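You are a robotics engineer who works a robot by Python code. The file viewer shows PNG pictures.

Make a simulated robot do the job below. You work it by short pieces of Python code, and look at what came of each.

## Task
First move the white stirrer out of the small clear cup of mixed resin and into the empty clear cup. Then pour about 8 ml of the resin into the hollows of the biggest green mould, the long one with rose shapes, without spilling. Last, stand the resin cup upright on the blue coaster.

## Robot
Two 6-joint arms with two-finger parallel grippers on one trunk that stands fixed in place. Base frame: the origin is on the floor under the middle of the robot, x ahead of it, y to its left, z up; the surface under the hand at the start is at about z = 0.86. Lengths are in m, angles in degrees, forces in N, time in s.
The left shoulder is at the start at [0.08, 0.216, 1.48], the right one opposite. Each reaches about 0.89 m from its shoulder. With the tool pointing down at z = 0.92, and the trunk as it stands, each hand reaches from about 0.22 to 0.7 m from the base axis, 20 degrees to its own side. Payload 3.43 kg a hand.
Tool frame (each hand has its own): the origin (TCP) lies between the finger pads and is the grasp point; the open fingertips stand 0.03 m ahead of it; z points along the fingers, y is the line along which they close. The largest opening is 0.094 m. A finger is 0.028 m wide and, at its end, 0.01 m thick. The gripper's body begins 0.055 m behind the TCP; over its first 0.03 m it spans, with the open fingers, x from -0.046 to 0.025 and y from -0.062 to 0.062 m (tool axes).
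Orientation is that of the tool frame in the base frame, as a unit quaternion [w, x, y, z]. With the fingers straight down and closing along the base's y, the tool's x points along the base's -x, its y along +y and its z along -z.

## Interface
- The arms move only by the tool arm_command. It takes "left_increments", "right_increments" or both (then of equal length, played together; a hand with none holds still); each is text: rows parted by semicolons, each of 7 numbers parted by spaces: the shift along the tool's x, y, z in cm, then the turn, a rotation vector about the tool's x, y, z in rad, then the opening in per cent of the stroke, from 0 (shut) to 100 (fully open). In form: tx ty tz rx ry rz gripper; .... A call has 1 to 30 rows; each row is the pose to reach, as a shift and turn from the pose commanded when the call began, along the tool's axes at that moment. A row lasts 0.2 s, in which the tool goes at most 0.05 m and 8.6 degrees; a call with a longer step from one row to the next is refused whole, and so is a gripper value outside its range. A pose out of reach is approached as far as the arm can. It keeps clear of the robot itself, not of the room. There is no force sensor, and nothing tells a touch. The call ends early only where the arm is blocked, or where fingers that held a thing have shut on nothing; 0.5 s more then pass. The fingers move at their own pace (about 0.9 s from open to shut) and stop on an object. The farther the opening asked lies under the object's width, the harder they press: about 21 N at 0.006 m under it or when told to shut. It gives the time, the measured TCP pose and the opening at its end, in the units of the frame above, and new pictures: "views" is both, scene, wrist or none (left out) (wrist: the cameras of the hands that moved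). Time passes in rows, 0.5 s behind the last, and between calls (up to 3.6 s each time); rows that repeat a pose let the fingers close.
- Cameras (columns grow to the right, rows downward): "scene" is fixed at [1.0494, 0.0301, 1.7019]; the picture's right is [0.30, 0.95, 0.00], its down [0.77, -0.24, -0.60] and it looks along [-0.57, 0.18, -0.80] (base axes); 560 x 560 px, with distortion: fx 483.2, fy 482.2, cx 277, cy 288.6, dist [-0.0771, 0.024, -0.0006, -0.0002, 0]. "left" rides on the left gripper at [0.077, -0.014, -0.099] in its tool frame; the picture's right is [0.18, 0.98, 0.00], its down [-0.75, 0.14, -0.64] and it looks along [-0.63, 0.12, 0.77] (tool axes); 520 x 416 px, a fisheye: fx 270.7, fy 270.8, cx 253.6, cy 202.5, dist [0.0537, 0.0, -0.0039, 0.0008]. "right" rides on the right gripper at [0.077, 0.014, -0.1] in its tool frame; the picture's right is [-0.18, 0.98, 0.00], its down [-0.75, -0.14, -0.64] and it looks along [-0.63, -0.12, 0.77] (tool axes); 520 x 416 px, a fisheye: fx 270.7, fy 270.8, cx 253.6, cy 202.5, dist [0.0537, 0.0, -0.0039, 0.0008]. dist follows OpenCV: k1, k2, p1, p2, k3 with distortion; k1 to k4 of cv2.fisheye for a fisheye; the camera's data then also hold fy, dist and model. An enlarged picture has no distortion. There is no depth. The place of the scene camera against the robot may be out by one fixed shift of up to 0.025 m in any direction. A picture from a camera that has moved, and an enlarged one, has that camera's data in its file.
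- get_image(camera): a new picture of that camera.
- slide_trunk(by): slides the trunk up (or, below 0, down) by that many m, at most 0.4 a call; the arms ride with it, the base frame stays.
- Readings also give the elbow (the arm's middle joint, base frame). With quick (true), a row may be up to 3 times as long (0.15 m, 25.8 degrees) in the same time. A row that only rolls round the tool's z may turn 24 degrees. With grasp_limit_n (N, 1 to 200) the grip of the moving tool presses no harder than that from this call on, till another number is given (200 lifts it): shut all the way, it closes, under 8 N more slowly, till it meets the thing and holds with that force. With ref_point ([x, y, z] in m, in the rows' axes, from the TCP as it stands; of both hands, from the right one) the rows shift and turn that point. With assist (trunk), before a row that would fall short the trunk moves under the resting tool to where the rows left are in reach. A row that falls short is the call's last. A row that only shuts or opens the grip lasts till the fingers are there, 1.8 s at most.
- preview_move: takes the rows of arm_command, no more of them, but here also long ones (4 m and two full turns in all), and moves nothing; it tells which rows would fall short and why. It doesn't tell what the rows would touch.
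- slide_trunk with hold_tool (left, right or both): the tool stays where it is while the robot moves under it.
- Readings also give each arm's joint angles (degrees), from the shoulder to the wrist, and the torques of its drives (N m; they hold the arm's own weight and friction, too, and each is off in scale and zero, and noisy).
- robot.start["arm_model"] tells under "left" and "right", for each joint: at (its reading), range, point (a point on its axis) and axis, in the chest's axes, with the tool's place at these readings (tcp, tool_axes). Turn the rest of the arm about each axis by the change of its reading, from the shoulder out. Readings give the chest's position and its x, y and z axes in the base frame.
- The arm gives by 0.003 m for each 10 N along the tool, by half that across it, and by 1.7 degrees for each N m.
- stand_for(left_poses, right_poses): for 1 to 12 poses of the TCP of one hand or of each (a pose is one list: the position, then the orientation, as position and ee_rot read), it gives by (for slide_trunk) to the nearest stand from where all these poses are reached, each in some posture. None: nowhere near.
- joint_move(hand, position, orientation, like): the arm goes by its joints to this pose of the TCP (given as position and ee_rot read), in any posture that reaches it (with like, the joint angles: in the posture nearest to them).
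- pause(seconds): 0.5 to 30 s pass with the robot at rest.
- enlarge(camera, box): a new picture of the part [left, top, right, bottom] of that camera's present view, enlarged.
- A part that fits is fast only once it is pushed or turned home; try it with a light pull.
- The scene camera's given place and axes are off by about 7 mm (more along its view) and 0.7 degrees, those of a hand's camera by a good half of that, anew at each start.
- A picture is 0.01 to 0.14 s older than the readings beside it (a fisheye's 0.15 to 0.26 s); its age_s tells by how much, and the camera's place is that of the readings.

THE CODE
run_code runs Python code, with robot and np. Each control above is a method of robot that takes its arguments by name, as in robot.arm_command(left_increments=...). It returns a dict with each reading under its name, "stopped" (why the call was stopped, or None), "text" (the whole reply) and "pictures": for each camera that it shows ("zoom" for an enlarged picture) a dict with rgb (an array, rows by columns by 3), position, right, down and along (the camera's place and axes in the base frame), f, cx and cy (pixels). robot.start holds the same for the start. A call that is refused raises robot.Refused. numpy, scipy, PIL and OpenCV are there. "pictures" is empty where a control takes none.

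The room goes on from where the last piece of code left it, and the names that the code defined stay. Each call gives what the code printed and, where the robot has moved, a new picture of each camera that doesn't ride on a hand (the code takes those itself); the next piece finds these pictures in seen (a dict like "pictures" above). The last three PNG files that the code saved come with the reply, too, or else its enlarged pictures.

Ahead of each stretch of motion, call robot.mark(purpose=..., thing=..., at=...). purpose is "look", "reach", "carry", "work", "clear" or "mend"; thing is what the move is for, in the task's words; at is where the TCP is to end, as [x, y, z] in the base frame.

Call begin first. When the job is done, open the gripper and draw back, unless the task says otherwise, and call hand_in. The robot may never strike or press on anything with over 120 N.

Request:
begin()

```text
The code runs in /workdir/runs/start0.
t: 0.0
left_position: [0.6827, 0.2151, 1.1531]
left_ee_rot: [0.0, -0.001, 1.0, 0.001]
left_opening: 0.0939
left_joint angles: [0.0, 48.5, 0.0, 64.9, 0.0, -113.4, 0.0]
left_joint torques: [-1.73, 21.84, 1.65, 6.81, 0.1, 0.0, 0.12]
left_elbow: [0.3769, 0.2163, 1.2659]
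right_position: [0.6137, -0.1165, 1.0924]
right_ee_rot: [0.0, 0.0, 1.0, 0.0]
right_opening: 0.094
right_joint angles: [-10.5, 34.7, 0.0, 79.0, 0.0, -113.7, 10.5]
right_joint torques: [1.84, 19.64, -0.19, 7.04, -0.22, -0.18, 0.11]
right_elbow: [0.3106, -0.1739, 1.2049]
trunk travel left (down, up): [-0.811, 0.029]
chest position: [0.0013, 0.0002, 1.4798]
chest axes: [[1.0, 0.0, -0.0003], [0.0, 1.0, 0.0], [0.0003, 0.0, 1.0]]
at 0 s; pictures: scene
```

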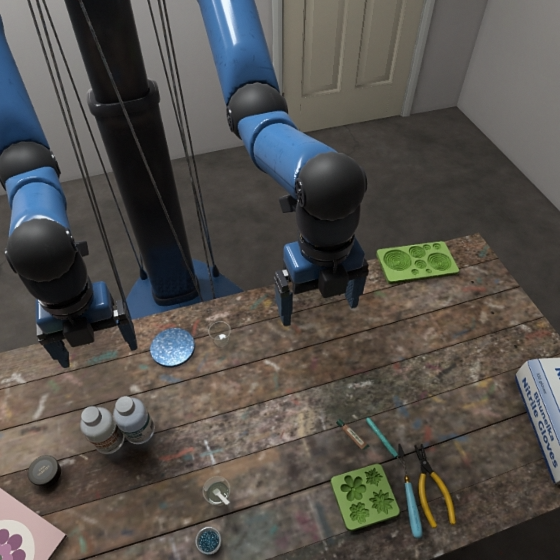

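```python
from PIL import Image
import json
print({k:v for k,v in robot.start.items() if k not in('pictures','text')})
p=robot.start['pictures']['scene']; print({k:v for k,v in p.items() if k!='rgb'})
def sv(p,n):
    Image.fromarray(p['rgb']).save(n)
z1=robot.enlarge(camera='scene',box=[180,450,270,540])['pictures']['zoom']; sv(z1,'a.png')
z2=robot.enlarge(camera='scene',box=[140,280,250,390])['pictures']['zoom']; sv(z2,'b.png')
z3=robot.enlarge(camera='scene',box=[370,215,465,310])['pictures']['zoom']; sv(z3,'c.png')
print({k:v for k,v in z1.items() if k!='rgb'}, z1['rgb'].shape)
```

```text
{'stopped': None, 't': 0.0, 'left_position': [0.6827, 0.2151, 1.1531], 'left_ee_rot': [0.0, -0.001, 1.0, 0.001], 'left_opening': 0.0939, 'left_joint angles': [0.0, 48.5, 0.0, 64.9, 0.0, -113.4, 0.0], 'left_joint torques': [-1.73, 21.84, 1.65, 6.81, 0.1, 0.0, 0.12], 'left_elbow': [0.3769, 0.2163, 1.2659], 'right_position': [0.6137, -0.1165, 1.0924], 'right_ee_rot': [0.0, 0.0, 1.0, 0.0], 'right_opening': 0.094, 'right_joint angles': [-10.5, 34.7, 0.0, 79.0, 0.0, -113.7, 10.5], 'right_joint torques': [1.84, 19.64, -0.19, 7.04, -0.22, -0.18, 0.11], 'right_elbow': [0.3106, -0.1739, 1.2049], 'trunk travel left (down, up)': [-0.811, 0.029], 'chest position': [0.0013, 0.0002, 1.4798], 'chest axes': [[1.0, 0.0, -0.0003], [0.0, 1.0, 0.0], [0.0003, 0.0, 1.0]], 'arm_model': {'left': {'at': [0.01, 48.47, 0.0, 64.89, 0.01, -113.37, 0.03], 'range': [[-107.0, 107.0], [-66.0, 124.0], [0.0, 0.0], [2.0, 147.0], [-164.0, 164.0], [-115.0, 115.0], [-172.0, 172.0]], 'point': [[0.0795, 0.2156, 0.1021], [0.0795, 0.2156, 0.0002], [0.1609, 0.2156, -0.0718], [0.3754, 0.2156, -0.2123], [0.4834, 0.2156, -0.2059], [0.6816, 0.2157, -0.1202], [0.6816, 0.2157, -0.1902]], 'axis': [[-0.0003, 0.0, 1.0], [0.0001, -1.0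, 0.0], [0.0, 0.0, 0.0], [0.0001, -1.0, 0.0], [-0.9179, -0.0001, -0.3968], [0.0, -1.0, 0.0002], [-0.0002, 0.0002, 1.0]], 'slides': [False, False, False, False, False, False, False], 'tcp': [0.6816, 0.2156, -0.3252], 'tool_axes': [[-1.0, -0.0006, -0.0002], [-0.0006, 1.0, -0.0002], [0.0002, -0.0002, -1.0]]}, 'right': {'at': [-10.47, 34.67, 0.0, 78.98, 0.0, -113.65, 10.47], 'range': [[-107.0, 107.0], [-66.0, 124.0], [0.0, 0.0], [2.0, 147.0], [-164.0, 164.0], [-115.0, 115.0], [-172.0, 172.0]], 'point': [[0.0795, -0.2157, 0.1021], [0.0795, -0.2157, 0.0002], [0.1404, -0.2044, -0.0892], [0.3123, -0.1727, -0.2767], [0.4184, -0.153, -0.2698], [0.6129, -0.1171, -0.1831], [0.6129, -0.1171, -0.2531]], 'axis': [[0.0003, 0.0, -1.0], [0.1818, -0.9833, 0.0], [0.0, 0.0, 0.0], [0.1818, -0.9833, 0.0], [0.9006, 0.1665, 0.4015], [0.1817, -0.9833, 0.0001], [0.0003, 0.0, -1.0]], 'slides': [False, False, False, False, False, False, False], 'tcp': [0.6129, -0.1171, -0.3881], 'tool_axes': [[-1.0, 0.0, -0.0003], [0.0, 1.0, 0.0], [0.0003, 0.0, -1.0]]}}}
{'position': array([1.0494, 0.0301, 1.7019]), 'right': array([0.303, 0.953, 0.   ]), 'down': array([ 0.7651, -0.2433, -0.5962]), 'along': array([-0.5681,  0.1806, -0.8029]), 'f': 483.2, 'cx': 277.0, 'cy': 288.6, 'fy': 482.2, 'dist': array([-0.0771,  0.024 , -0.0006, -0.0002,  0.    ]), 'model': 'radial', 'age_s': 0.097}
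{'position': array([1.0494, 0.0301, 1.7019]), 'right': array([0.303, 0.953, 0.   ]), 'down': array([ 0.7651, -0.2433, -0.5962]), 'along': array([-0.5681,  0.1806, -0.8029]), 'f': 2854.1, 'cx': 594.0, 'cy': -964.2, 'age_s': 0.097} (560, 560, 3)
at 0 s; pictures: a.png, b.png, c.png
```

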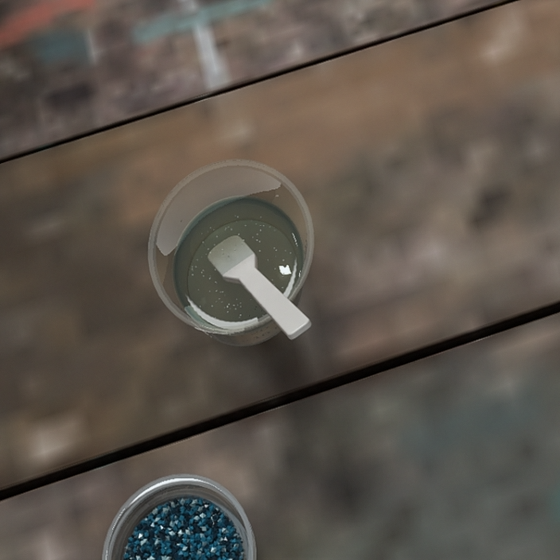

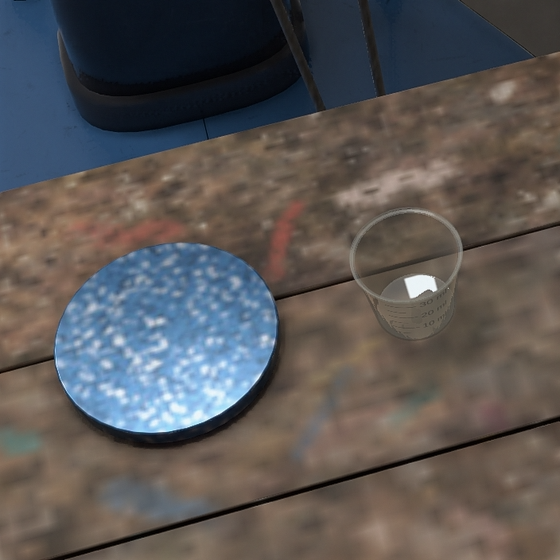

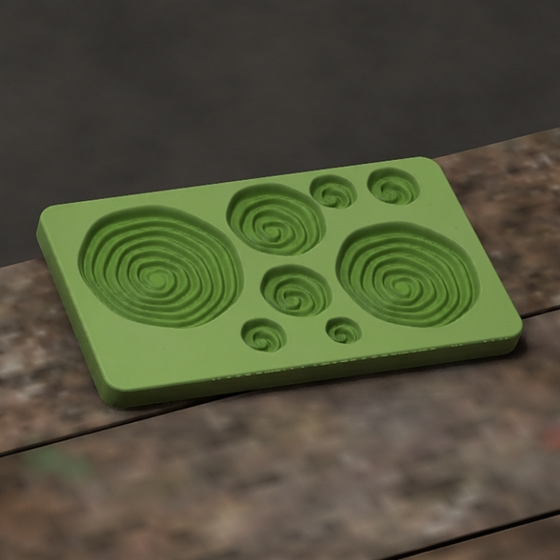

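```python
L0=robot.get_image(camera='left')['pictures']['left']; R0=robot.get_image(camera='right')['pictures']['right']
S0=robot.get_image(camera='scene')['pictures']['scene']
def big(p,n,s=2):
    im=Image.fromarray(p['rgb']); im.resize((im.width*s,im.height*s),Image.LANCZOS).save(n)
big(L0,'a.png');big(R0,'b.png');big(S0,'c.png')
def meta(p): return {k:v for k,v in p.items() if k!='rgb'}
print(meta(L0),meta(R0))
```

```text
{'position': array([0.6041, 0.2013, 1.2542]), 'right': array([-1.853e-01,  9.827e-01, -6.000e-04]), 'down': array([0.7544, 0.1426, 0.6407]), 'along': array([ 0.6297,  0.1182, -0.7677]), 'f': 270.7, 'cx': 253.6, 'cy': 202.5, 'fy': 270.8, 'dist': array([ 0.0537,  0.    , -0.0039,  0.0008]), 'model': 'fisheye', 'age_s': 0.229} {'position': array([ 0.5365, -0.1024,  1.1897]), 'right': array([0.1851, 0.9827, 0.0014]), 'down': array([ 0.7536, -0.1428,  0.6415]), 'along': array([ 0.6307, -0.1177, -0.7671]), 'f': 270.7, 'cx': 253.6, 'cy': 202.5, 'fy': 270.8, 'dist': array([ 0.0537,  0.    , -0.0039,  0.0008]), 'model': 'fisheye', 'age_s': 0.187}
at 0 s; pictures: a.png, b.png, c.png
```

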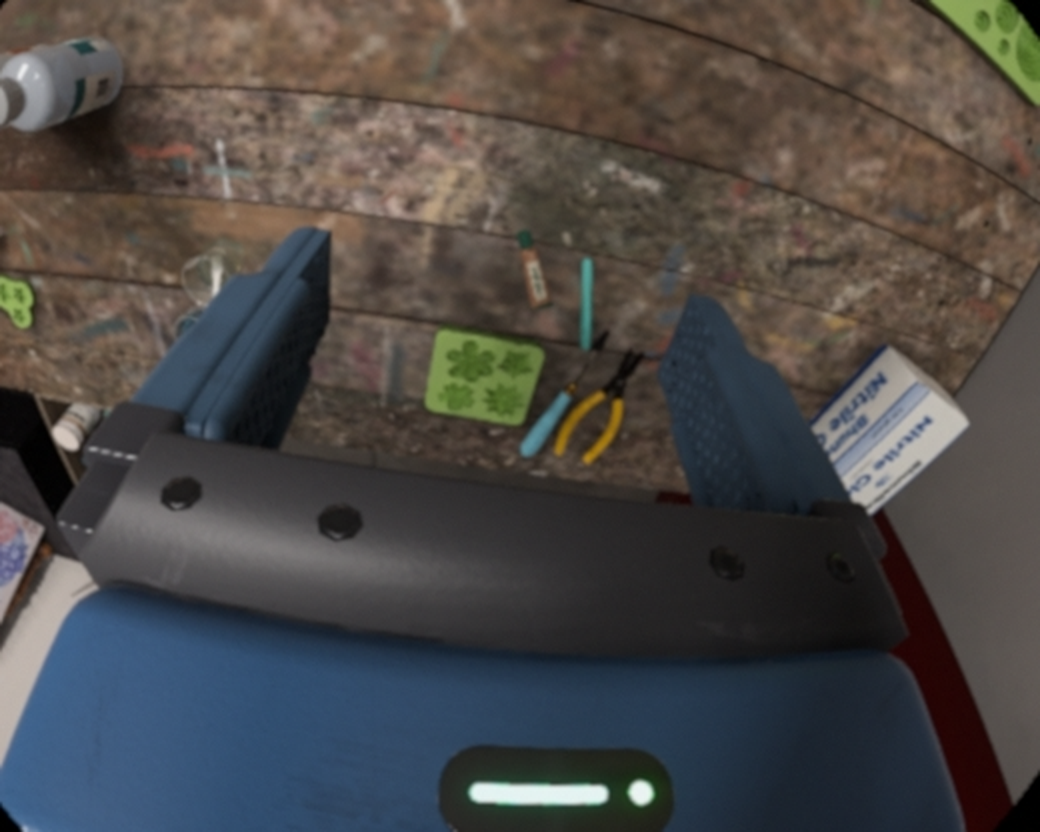

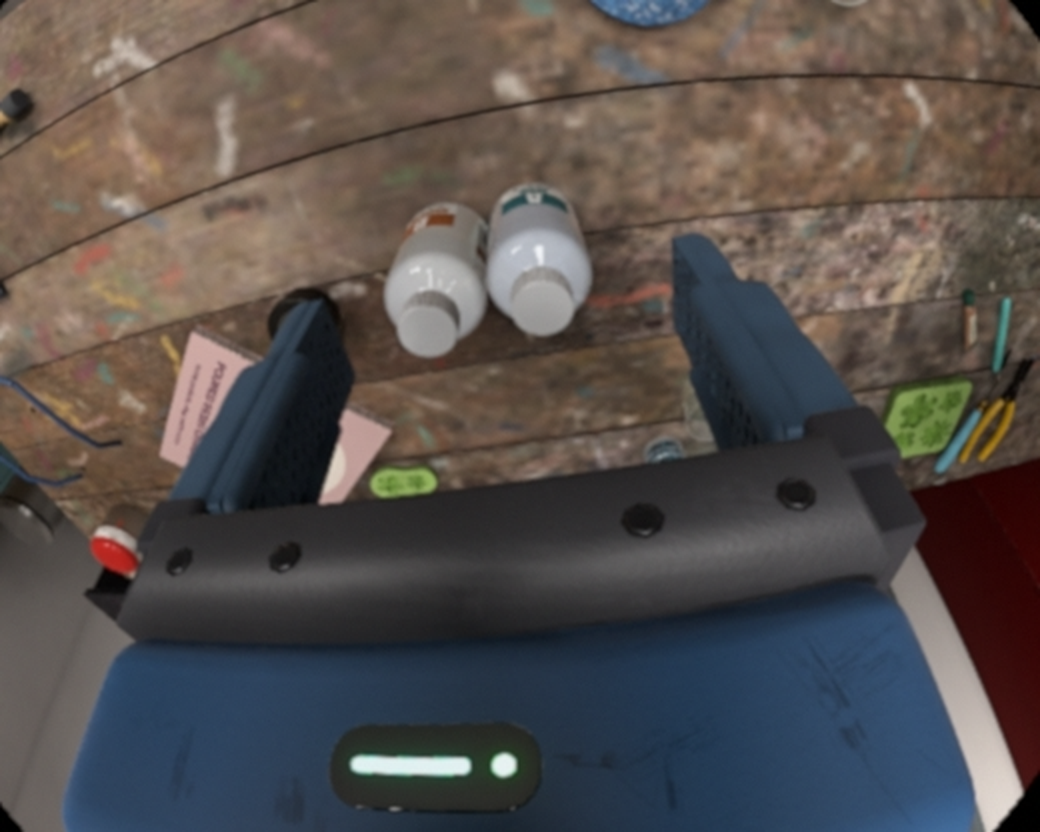

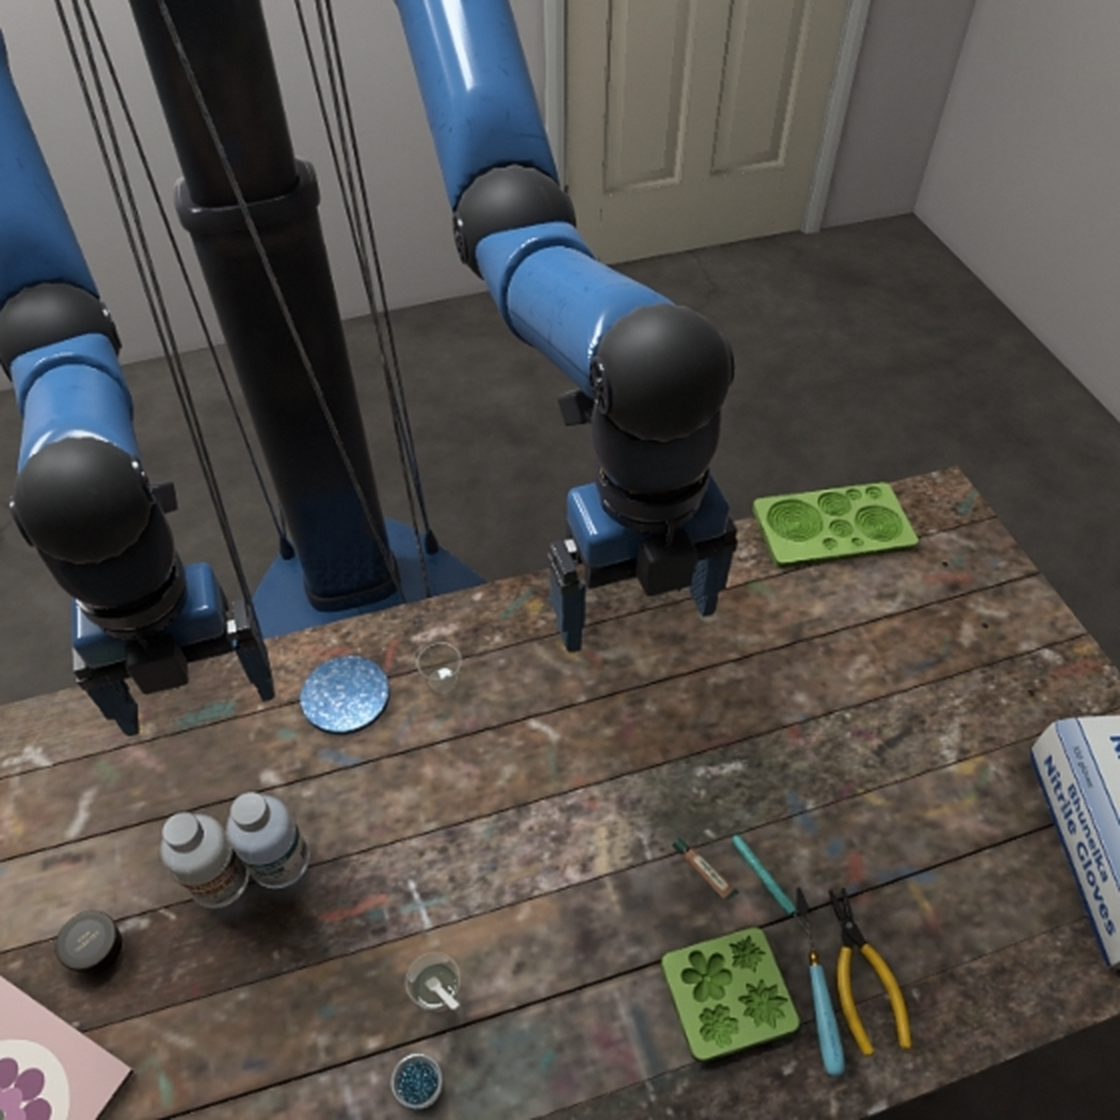

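```python
import cv2
from scipy.spatial.transform import Rotation as Rot
from scipy.optimize import least_squares
def K(p): return np.array([[p['f'],0,p['cx']],[0,p.get('fy',p['f']),p['cy']],[0,0,1.]])
def Rc(p): return np.array([p['right'],p['down'],p['along']]).T
def ray(p,uv):
    uv=np.array(uv,float).reshape(-1,1,2)
    m=p.get('model')
    if m=='fisheye': n=cv2.fisheye.undistortPoints(uv,K(p),np.array(p['dist']))
    elif m=='radial': n=cv2.undistortPoints(uv,K(p),np.array(p['dist']))
    else: n=cv2.undistortPoints(uv,K(p),None)
    n=n.reshape(-1,2); d=np.c_[n,np.ones(len(n))]@Rc(p).T
    d/=np.linalg.norm(d,axis=1)[:,None]
    return d
def proj(p,X):
    X=np.array(X,float).reshape(-1,3); c=(X-p['position'])@Rc(p)
    m=p.get('model')
    if m=='fisheye': u,_=cv2.fisheye.projectPoints(c.reshape(-1,1,3),np.zeros(3),np.zeros(3),K(p),np.array(p['dist']))
    elif m=='radial': u,_=cv2.projectPoints(c,np.zeros(3),np.zeros(3),K(p),np.array(p['dist']))
    else: u,_=cv2.projectPoints(c,np.zeros(3),np.zeros(3),K(p),None)
    return u.reshape(-1,2)
def onz(p,uv,z):
    d=ray(p,uv); t=(z-p['position'][2])/d[:,2]
    return p['position']+d*t[:,None]
def tri(obs):
    A=np.zeros((3,3));b=np.zeros(3)
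    for p,uv in obs:
        d=ray(p,uv)[0]; M=np.eye(3)-np.outer(d,d); A+=M;b+=M@p['position']
    X=np.linalg.solve(A,b)
    return X,[float(np.linalg.norm(np.cross(X-p['position'],ray(p,uv)[0]))) for p,uv in obs]
np.set_printoptions(precision=4,suppress=True,linewidth=160)
print('resin rim',onz(z1,[[231,247],[149,247],[314,247]],0.90))
print('empty rim',onz(z2,[[406,256],[350,256],[463,256]],0.90),'base',onz(z2,[[413,308]],0.86))
print('coaster',onz(z2,[[166,338],[54,345],[278,330]],0.868))
print('mould',onz(z3,[[40,208],[432,155],[527,330],[108,392],[160,268],[408,274]],0.872))
zl=robot.enlarge(camera='left',box=[65,105,145,185])['pictures']['zoom']; sv(zl,'a.png')
zl2=robot.enlarge(camera='left',box=[200,100,340,240])['pictures']['zoom']; sv(zl2,'b.png')
z4=robot.enlarge(camera='scene',box=[320,405,465,550])['pictures']['zoom']; sv(z4,'c.png')
```

```text
resin rim [[ 0.8353 -0.0032  0.9   ]
 [ 0.8287 -0.024   0.9   ]
 [ 0.842   0.0178  0.9   ]]
empty rim [[0.5455 0.073  0.9   ]
 [0.539  0.0524 0.9   ]
 [0.5522 0.0939 0.9   ]] base [[0.5449 0.0721 0.86  ]]
coaster [[ 0.5335 -0.0238  0.868 ]
 [ 0.5234 -0.0661  0.868 ]
 [ 0.5433  0.0188  0.868 ]]
mould [[0.426  0.4676 0.872 ]
 [0.4479 0.6293 0.872 ]
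 [0.5389 0.6188 0.872 ]
 [0.5176 0.4534 0.872 ]
 [0.4684 0.499  0.872 ]
 [0.5003 0.5893 0.872 ]]
at 0 s; pictures: a.png, b.png, c.png
```

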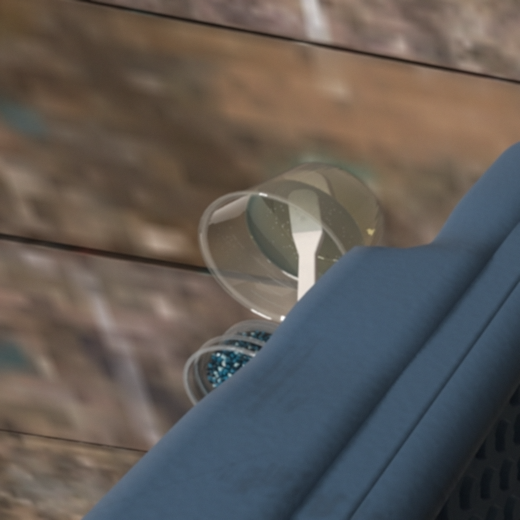

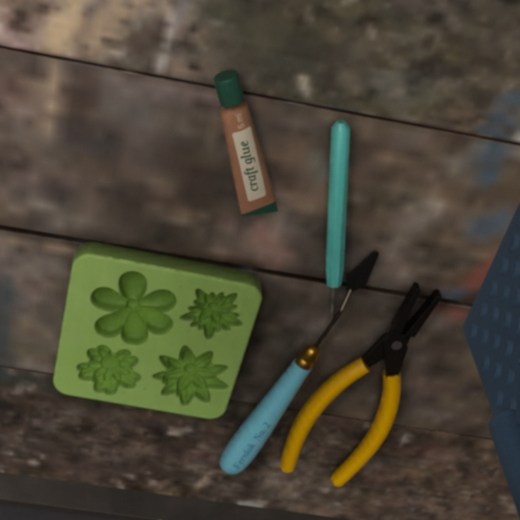

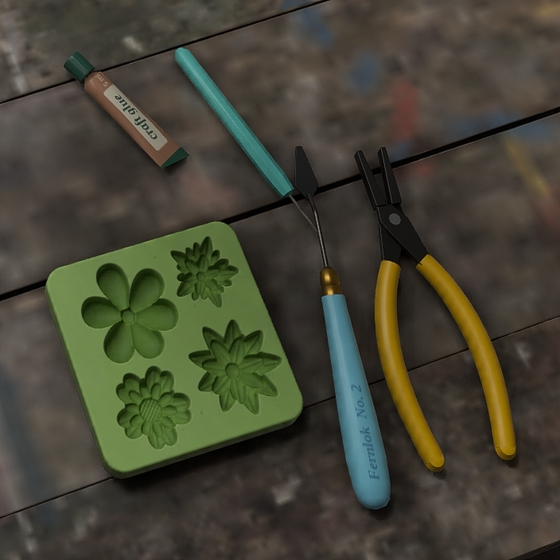

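```python
def tiles(cam,boxes):
    return [robot.enlarge(camera=cam,box=b)['pictures']['zoom'] for b in boxes]
TS=tiles('scene',[[x,y,x+180,y+180] for x in (0,127,254,380) for y in (220,380)])
TL=tiles('left',[[x,y,x+160,y+160] for x in (0,120,240,360) for y in (0,90)])
TR=tiles('right',[[x,y,x+160,y+160] for x in (0,120,240,360) for y in (0,90)])
res=0.0008
xs=np.arange(0.38,1.05,res); ys=np.arange(-0.45,0.75,res)
def ortho(T,z=0.86,xs=xs,ys=ys):
    X,Y=np.meshgrid(xs,ys,indexing='ij'); P=np.stack([X,Y,np.full_like(X,z)],-1)
    out=np.zeros(X.shape+(3,),np.uint8); best=np.zeros(X.shape)
    for p in T:
        c=(P-p['position'])@Rc(p); zc=np.maximum(c[...,2],1e-6)
        u=(c[...,0]/zc*p['f']+p['cx']).astype(np.float32); v=(c[...,1]/zc*p.get('fy',p['f'])+p['cy']).astype(np.float32)
        h,w=p['rgb'].shape[:2]
        m=np.minimum(np.minimum(u,w-1-u),np.minimum(v,h-1-v))
        im=cv2.remap(p['rgb'],np.clip(u,-10,2000),np.clip(v,-10,2000),cv2.INTER_LINEAR)
        s=m>best; out[s]=im[s]; best[s]=m[s]
    return out
OS,OL,OR=ortho(TS),ortho(TL),ortho(TR)
Image.fromarray(OS).save('a.png');Image.fromarray(OL).save('b.png');Image.fromarray(OR).save('c.png')
print(meta(TL[0]),meta(TL[3]))
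```

```text
{'position': array([0.6041, 0.2013, 1.2542]), 'right': array([-0.1853,  0.9827, -0.0006]), 'down': array([0.7544, 0.1426, 0.6407]), 'along': array([ 0.6297,  0.1182, -0.7677]), 'f': 262.5, 'cx': 562.7, 'cy': 562.7, 'age_s': 0.229} {'position': array([0.6041, 0.2013, 1.2542]), 'right': array([-0.1853,  0.9827, -0.0006]), 'down': array([0.7544, 0.1426, 0.6407]), 'along': array([ 0.6297,  0.1182, -0.7677]), 'f': 784.8, 'cx': 439.2, 'cy': 370.0, 'age_s': 0.229}
at 0 s; pictures: a.png, b.png, c.png
```

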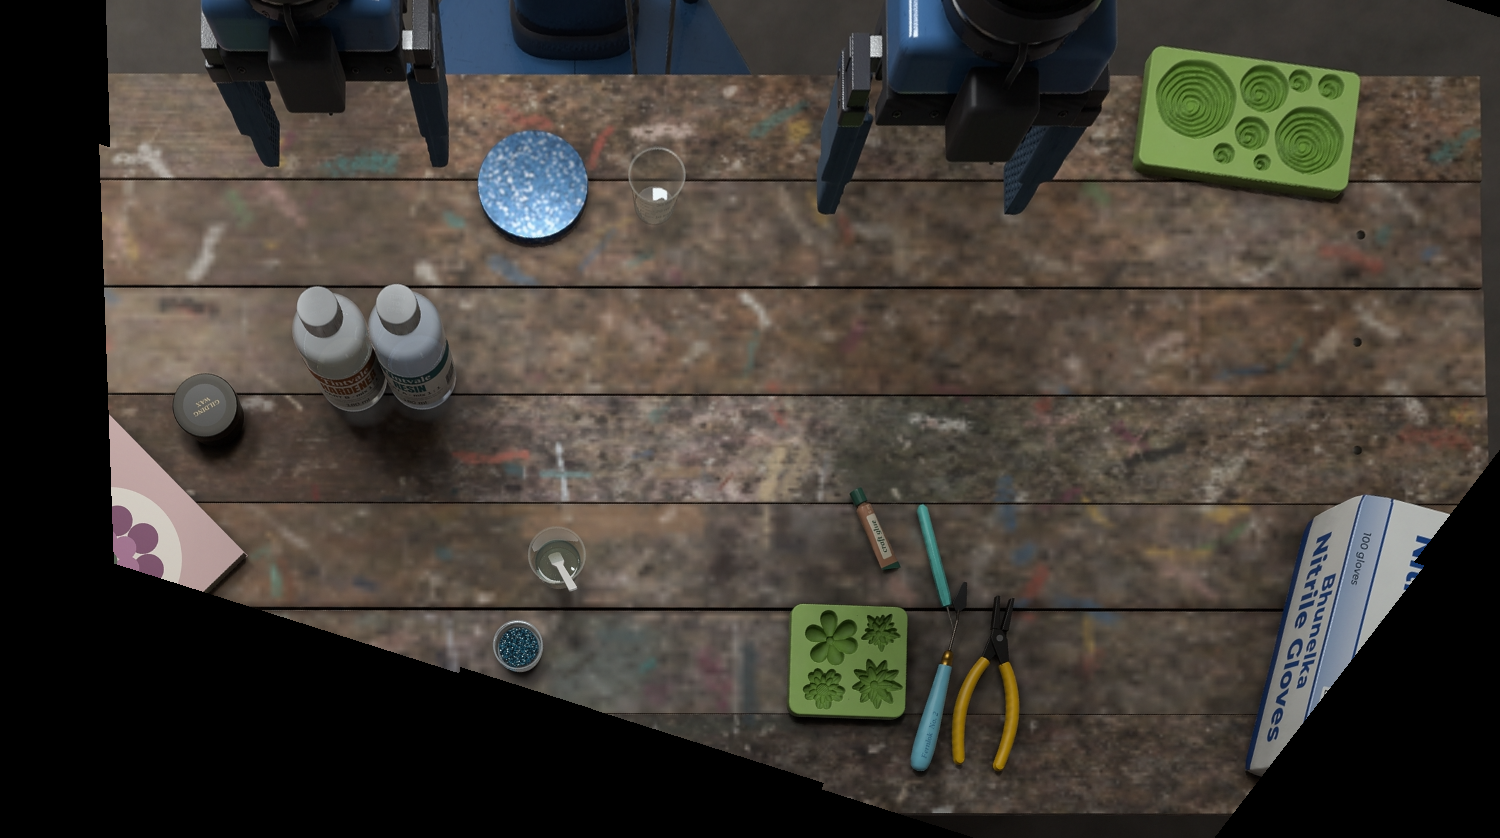

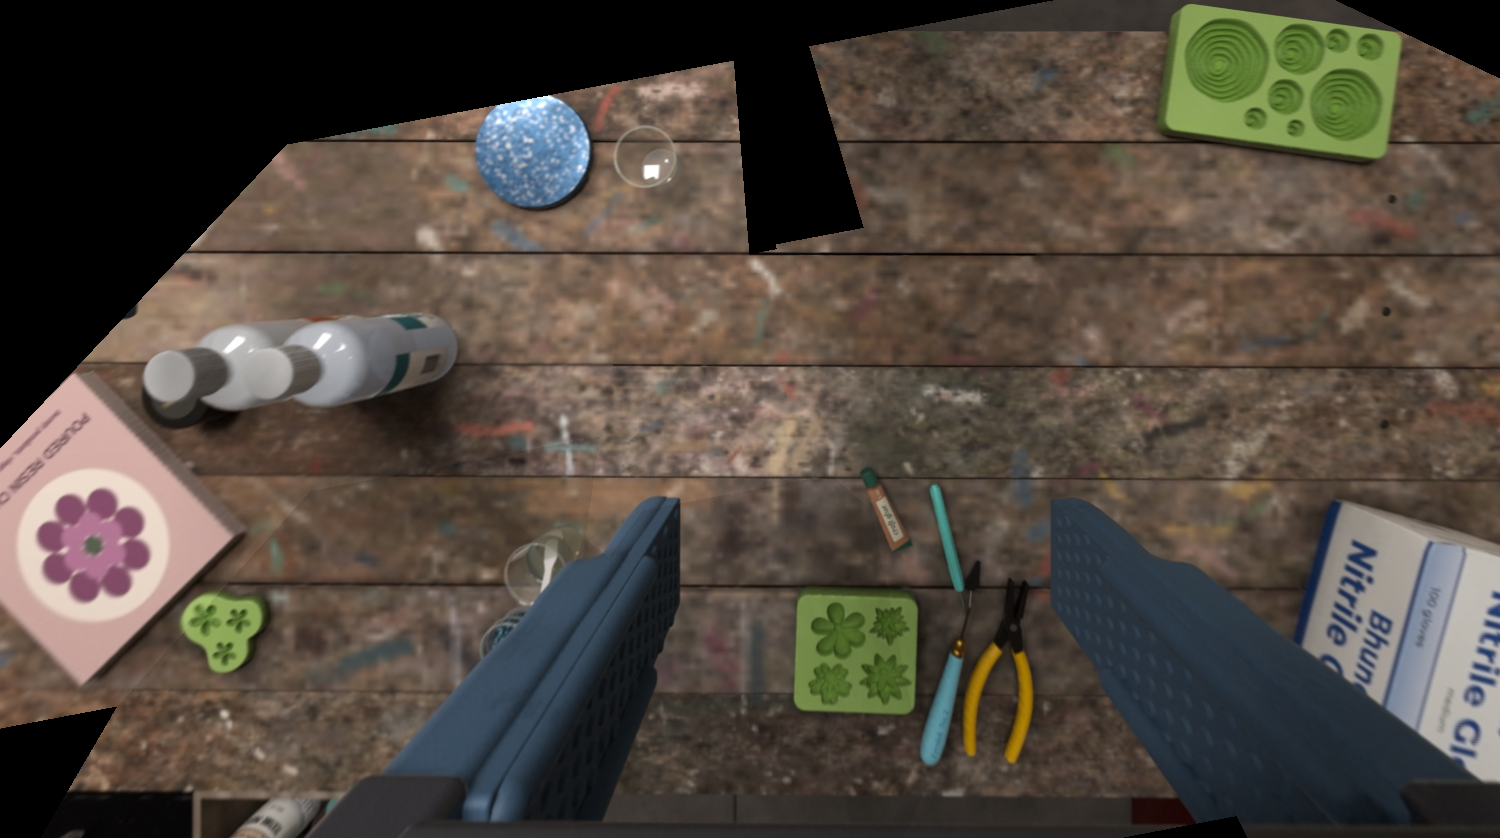

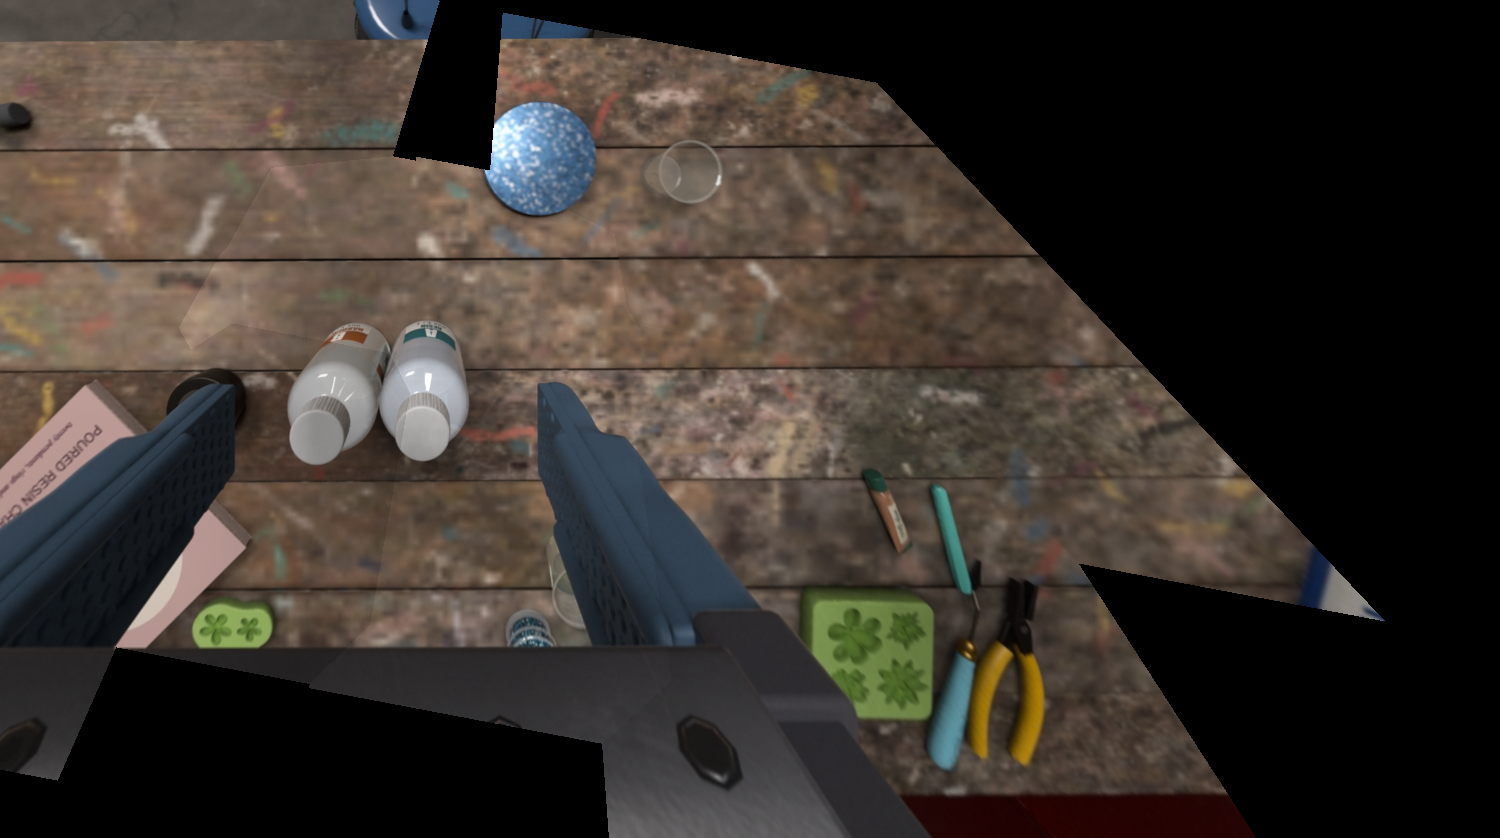

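```python
def prep(O):
    g=cv2.cvtColor(O,cv2.COLOR_RGB2GRAY).astype(np.float32)
    return cv2.GaussianBlur(g,(0,0),1.5)-cv2.GaussianBlur(g,(0,0),10)
def match(A,B,h=30,s=55,step=35,thr=0.8,xs=xs,ys=ys):
    a,b=prep(A),prep(B); out=[]; r_=xs[1]-xs[0]
    for i in range(h,a.shape[0]-h,step):
        for j in range(h,a.shape[1]-h,step):
            pa=A[i-h:i+h+1,j-h:j+h+1].astype(int)
            if (pa.sum(-1)==0).mean()>0.01: continue
            # only wood
            if ((pa[...,1]>pa[...,0]+12)|(pa[...,2]>pa[...,0]+6)).mean()>0.08: continue
            i0,i1,j0,j1=max(0,i-h-s),min(a.shape[0],i+h+s+1),max(0,j-h-s),min(a.shape[1],j+h+s+1)
            r=cv2.matchTemplate(b[i0:i1,j0:j1],a[i-h:i+h+1,j-h:j+h+1],cv2.TM_CCOEFF_NORMED)
            k,l=np.unravel_index(r.argmax(),r.shape)
            if r[k,l]<thr or k in(0,r.shape[0]-1) or l in(0,r.shape[1]-1): continue
            r2=r.copy(); r2[max(0,k-7):k+8,max(0,l-7):l+8]=0
            if r2.max()>r[k,l]-0.12: continue
            dk=0.5*(r[k-1,l]-r[k+1,l])/(r[k-1,l]-2*r[k,l]+r[k+1,l]); dl=0.5*(r[k,l-1]-r[k,l+1])/(r[k,l-1]-2*r[k,l]+r[k,l+1])
            out.append([xs[i],ys[j],xs[0]+(i0+k+dk+h)*r_,ys[0]+(j0+l+dl+h)*r_])
    return np.array(out)
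mSL,mSR,mLR=match(OS,OL),match(OS,OR),match(OL,OR)
print(len(mSL),len(mSR),len(mLR))
def dirs(pos,xy,z=0.86):
    d=np.c_[xy,np.full(len(xy),z)]-pos; return d/np.linalg.norm(d,axis=1)[:,None]
cams0={'S':S0['position'],'L':L0['position'],'R':R0['position']}
prs=[('S','L',mSL),('S','R',mSR),('L','R',mLR)]
def hit(c,x,xy):
    o={'S':0,'L':6,'R':12}[c]; d=Rot.from_rotvec(x[o+3:o+6]).apply(dirs(cams0[c],xy)); p=cams0[c]+x[o:o+3]
    return (p+d*((x[18]-p[2])/d[:,2])[:,None])[:,:2]
def fres(x):
    r=[((hit(a,x,m[:,:2])-hit(b,x,m[:,2:]))/0.0007).ravel() for a,b,m in prs]
    r=np.concatenate(r); r=np.sign(r)*np.sqrt(np.log1p(r**2))
    sig=np.array([.015]*3+[.012]*3+[.0025]*3+[.005]*3+[.0025]*3+[.005]*3)
    return np.r_[r,x[:18]/sig,(x[18]-.86)/.005]
x0=np.zeros(19);x0[18]=.86;x0[0]=-0.01;x0[2]=0.02
sol=least_squares(fres,x0,x_scale=0.01); xc=sol.x
print(xc[:6],xc[6:12],xc[12:18],xc[18])
for a,b,m in prs: print(np.median(np.abs(hit(a,xc,m[:,:2])-hit(b,xc,m[:,2:])),0))
```

```text
302 205 185
[-0.0022  0.0059 -0.0022  0.0006  0.0253  0.0037] [ 0.0009 -0.0024 -0.0036 -0.0035  0.0006  0.0052] [-0.0008  0.0022  0.0021 -0.0004  0.0035 -0.0029] 0.865912656263261
[0.0003 0.0001]
[0.0002 0.0001]
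[0.0001 0.0001]
at 0 s; pictures: none, as the robot has not moved
```

```python
def corr(p,c,x=None):
    x=xc if x is None else x
    o={'S':0,'L':6,'R':12}[c]; q=dict(p); Rr=Rot.from_rotvec(x[o+3:o+6])
    q['position']=p['position']+x[o:o+3]
    for k in('right','down','along'): q[k]=Rr.apply(p[k])
    return q
def Rq(q): return Rot.from_quat([q[1],q[2],q[3],q[0]])
def qR(R):
    q=R.as_quat(); return [float(q[3]),float(q[0]),float(q[1]),float(q[2])]
def draw(p,pts,n,s=2,cols=None):
    im=cv2.resize(p['rgb'],None,fx=s,fy=s,interpolation=cv2.INTER_CUBIC)
    for k,P in enumerate(pts):
        for u in P:
            if np.all(np.abs(u)<5000): cv2.circle(im,(int(round((u[0]+.5)*s-.5)),int(round((u[1]+.5)*s-.5))),2 if len(P)<30 else 1,[(255,0,0),(0,255,0),(255,255,0),(0,255,255),(255,0,255)][k%5],-1)
    Image.fromarray(im).save(n)
fL=robot.enlarge(camera='scene',box=[268,235,378,345])['pictures']['zoom']
fR=robot.enlarge(camera='scene',box=[30,275,145,390])['pictures']['zoom']
st=robot.start
for f,h,n in((fL,'left','a.png'),(fR,'right','b.png')):
    pts=np.array([[sx*0.007,sy*yy,0.03] for sx in(-1,1) for sy in(-1,1) for yy in(0.047,0.057)])
    P=np.array(st[h+'_position'])+Rq(st[h+'_ee_rot']).apply(pts)
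    g=dict(f); g['rgb']=(255*(f['rgb']/255.)**0.6).astype(np.uint8)
    draw(g,[proj(f,P),proj(corr(f,'S'),P)],n)
```

```text
at 0 s; pictures: a.png, b.png
```

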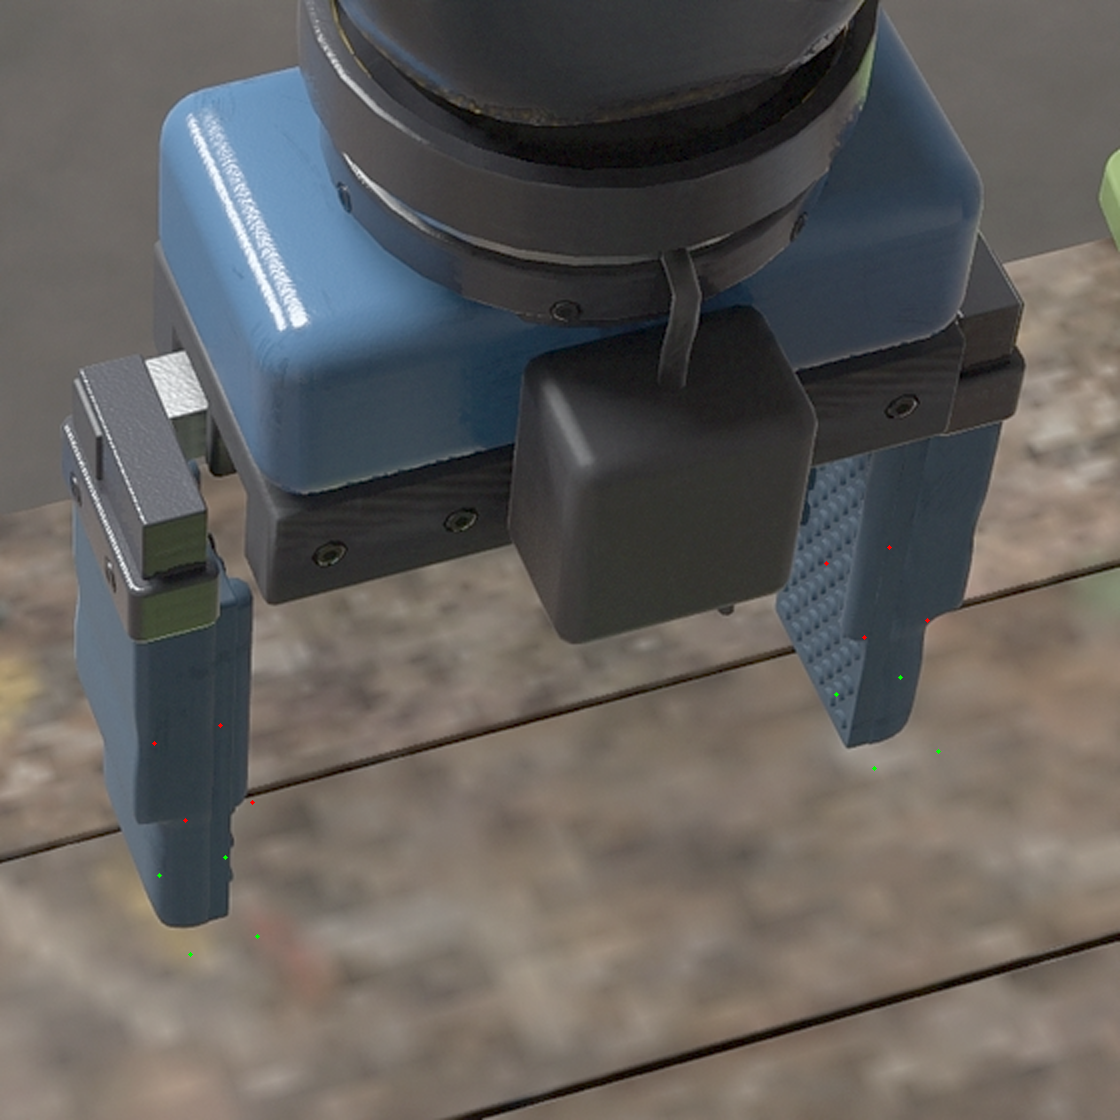

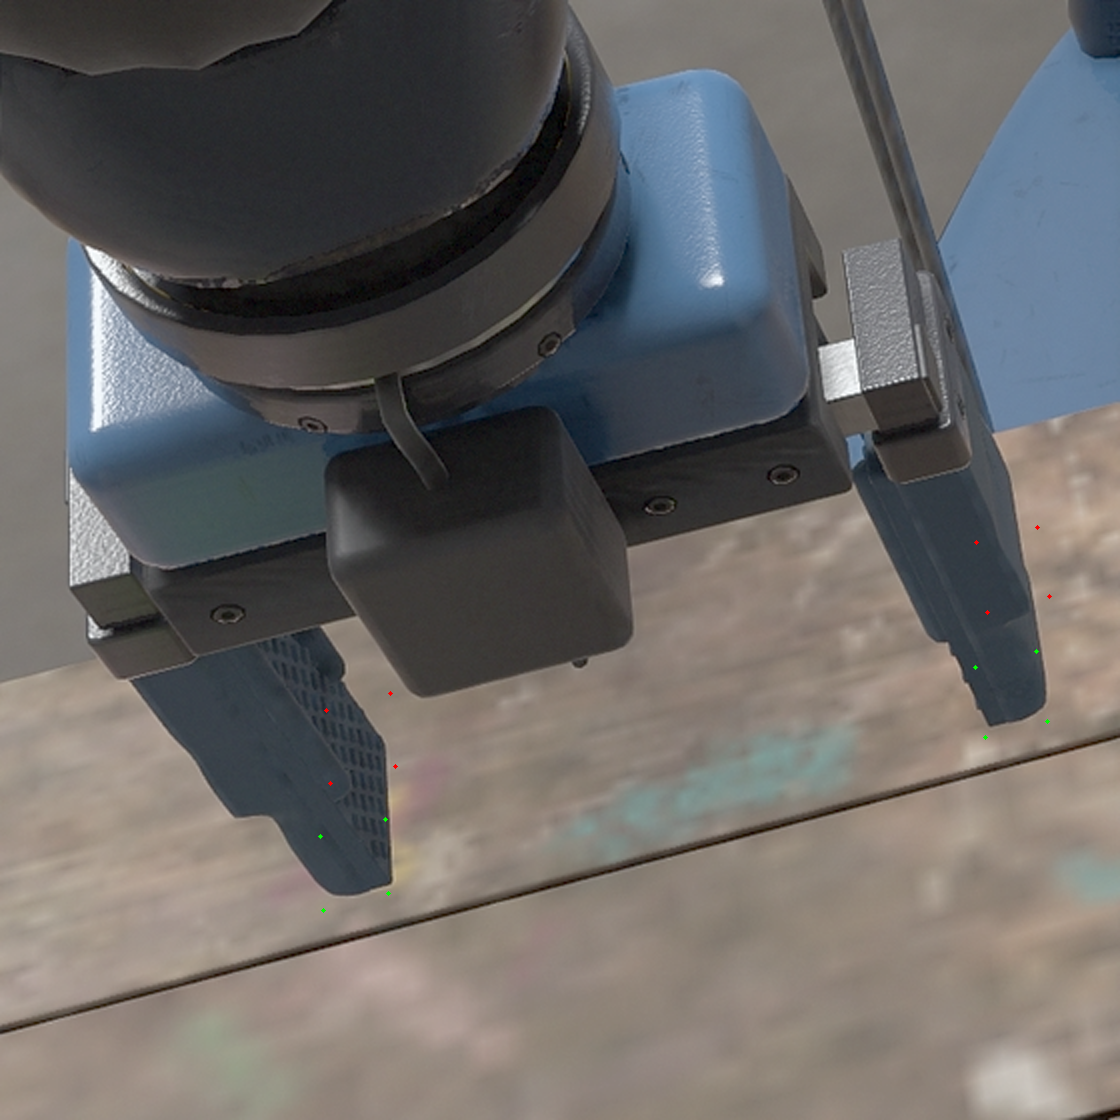

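```python
hL=robot.enlarge(camera='left',box=[100,60,420,300])['pictures']['zoom']
hR=robot.enlarge(camera='right',box=[90,60,410,300])['pictures']['zoom']
def gam(f,g_=0.6):
    g=dict(f); g['rgb']=(255*(f['rgb']/255.)**g_).astype(np.uint8); return g
for f,h,n in((hL,'left','a.png'),(hR,'right','b.png')):
    pts=np.array([[sx*w,sy*0.047,z] for sx in(-1,1) for sy in(-1,1) for w,z in((0.004,0.03),(0.014,0.01),(0.014,0.0),(0.014,-0.02))])
    P=np.array(st[h+'_position'])+Rq(st[h+'_ee_rot']).apply(pts)
    draw(gam(f),[proj(f,P),proj(corr(f,h[0].upper()),P)],n)
    print(Rq(st[h+'_ee_rot']).inv().apply(f['position']-st[h+'_position']), Rq(st[h+'_ee_rot']).inv().apply(Rc(f).T))
```

```text
[ 0.0786 -0.0134 -0.1011] [[ 0.1833  0.9831  0.0026]
 [-0.7547  0.1424 -0.6404]
 [-0.6299  0.1154  0.7679]]
[ 0.0772  0.0141 -0.0973] [[-0.1851  0.9827 -0.0014]
 [-0.7536 -0.1428 -0.6415]
 [-0.6307 -0.1177  0.7671]]
at 0 s; pictures: a.png, b.png
```

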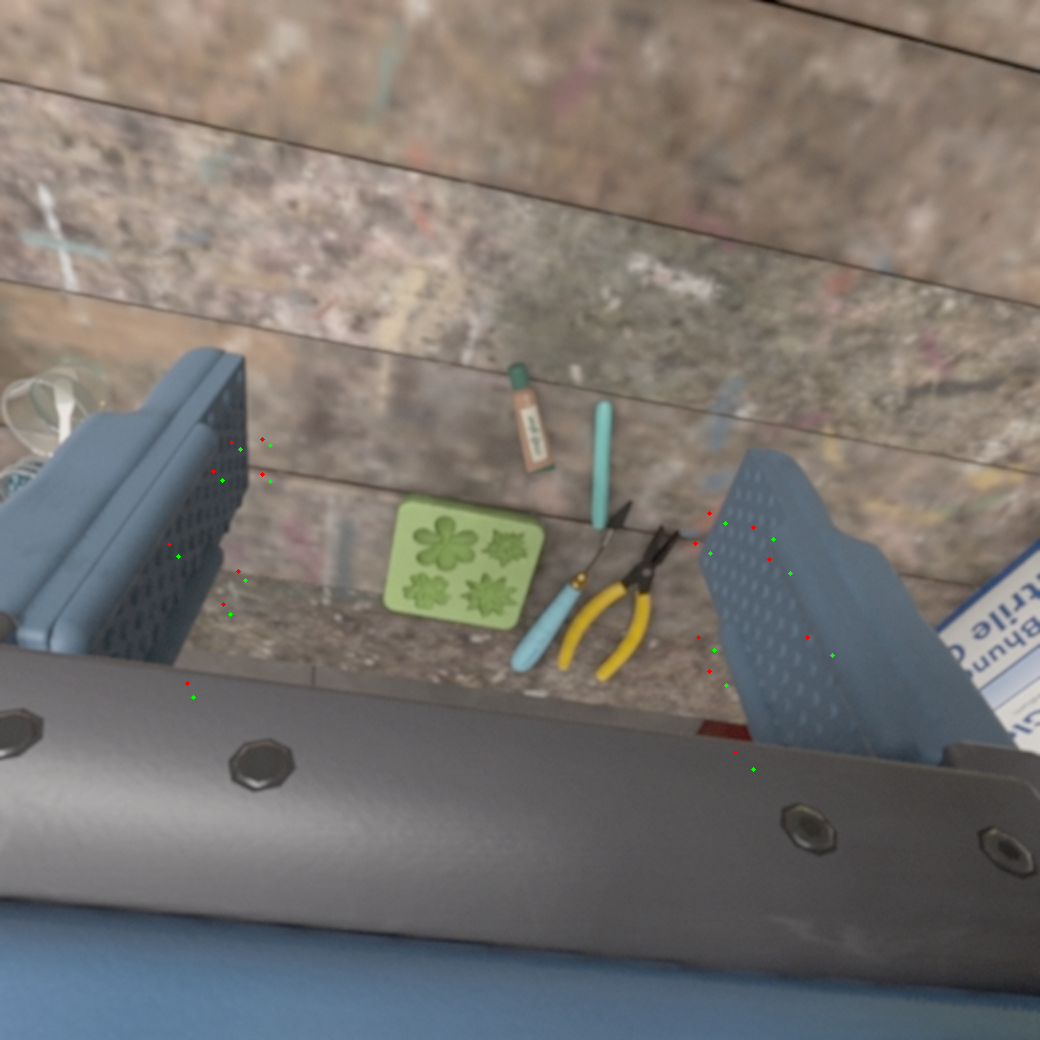

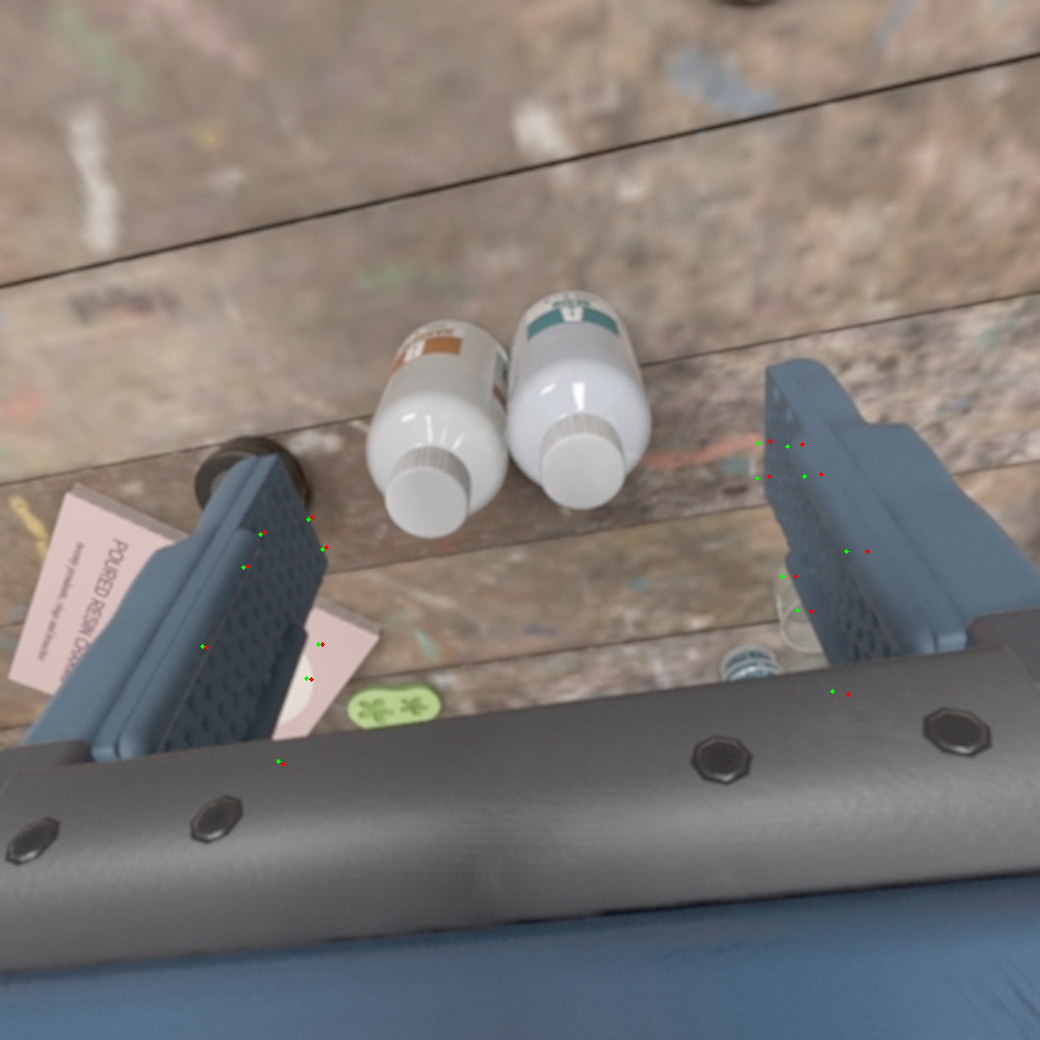

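```python
def intool(p,pos,q):
    Ri=Rq(q).inv(); g=dict(p); g['position']=Ri.apply(p['position']-np.array(pos))
    for k in('right','down','along'): g[k]=Ri.apply(p[k])
    return g
tL=intool(hL,st['left_position'],st['left_ee_rot']); tR=intool(hR,st['right_position'],st['right_ee_rot'])
print(onz(tL,np.array([[245,357],[248,482],[750,450],[698,556]])/2,0.03))
print(onz(tR,np.array([[280,455],[327,558],[766,367],[764,488]])/2,0.03))
a=robot.enlarge(camera='left',box=[60,100,190,230])['pictures']['zoom']
b=robot.enlarge(camera='left',box=[310,135,440,265])['pictures']['zoom']
big(gam(a),'a.png');big(gam(b),'b.png')
fa,fb=a,b
```

```text
[[ 0.0204 -0.0496  0.03  ]
 [-0.0066 -0.0499  0.03  ]
 [ 0.0197  0.0498  0.03  ]
 [-0.0073  0.049   0.03  ]]
[[ 0.0186 -0.0476  0.03  ]
 [-0.0069 -0.0477  0.03  ]
 [ 0.019   0.046   0.03  ]
 [-0.0067  0.0461  0.03  ]]
at 0 s; pictures: a.png, b.png
```

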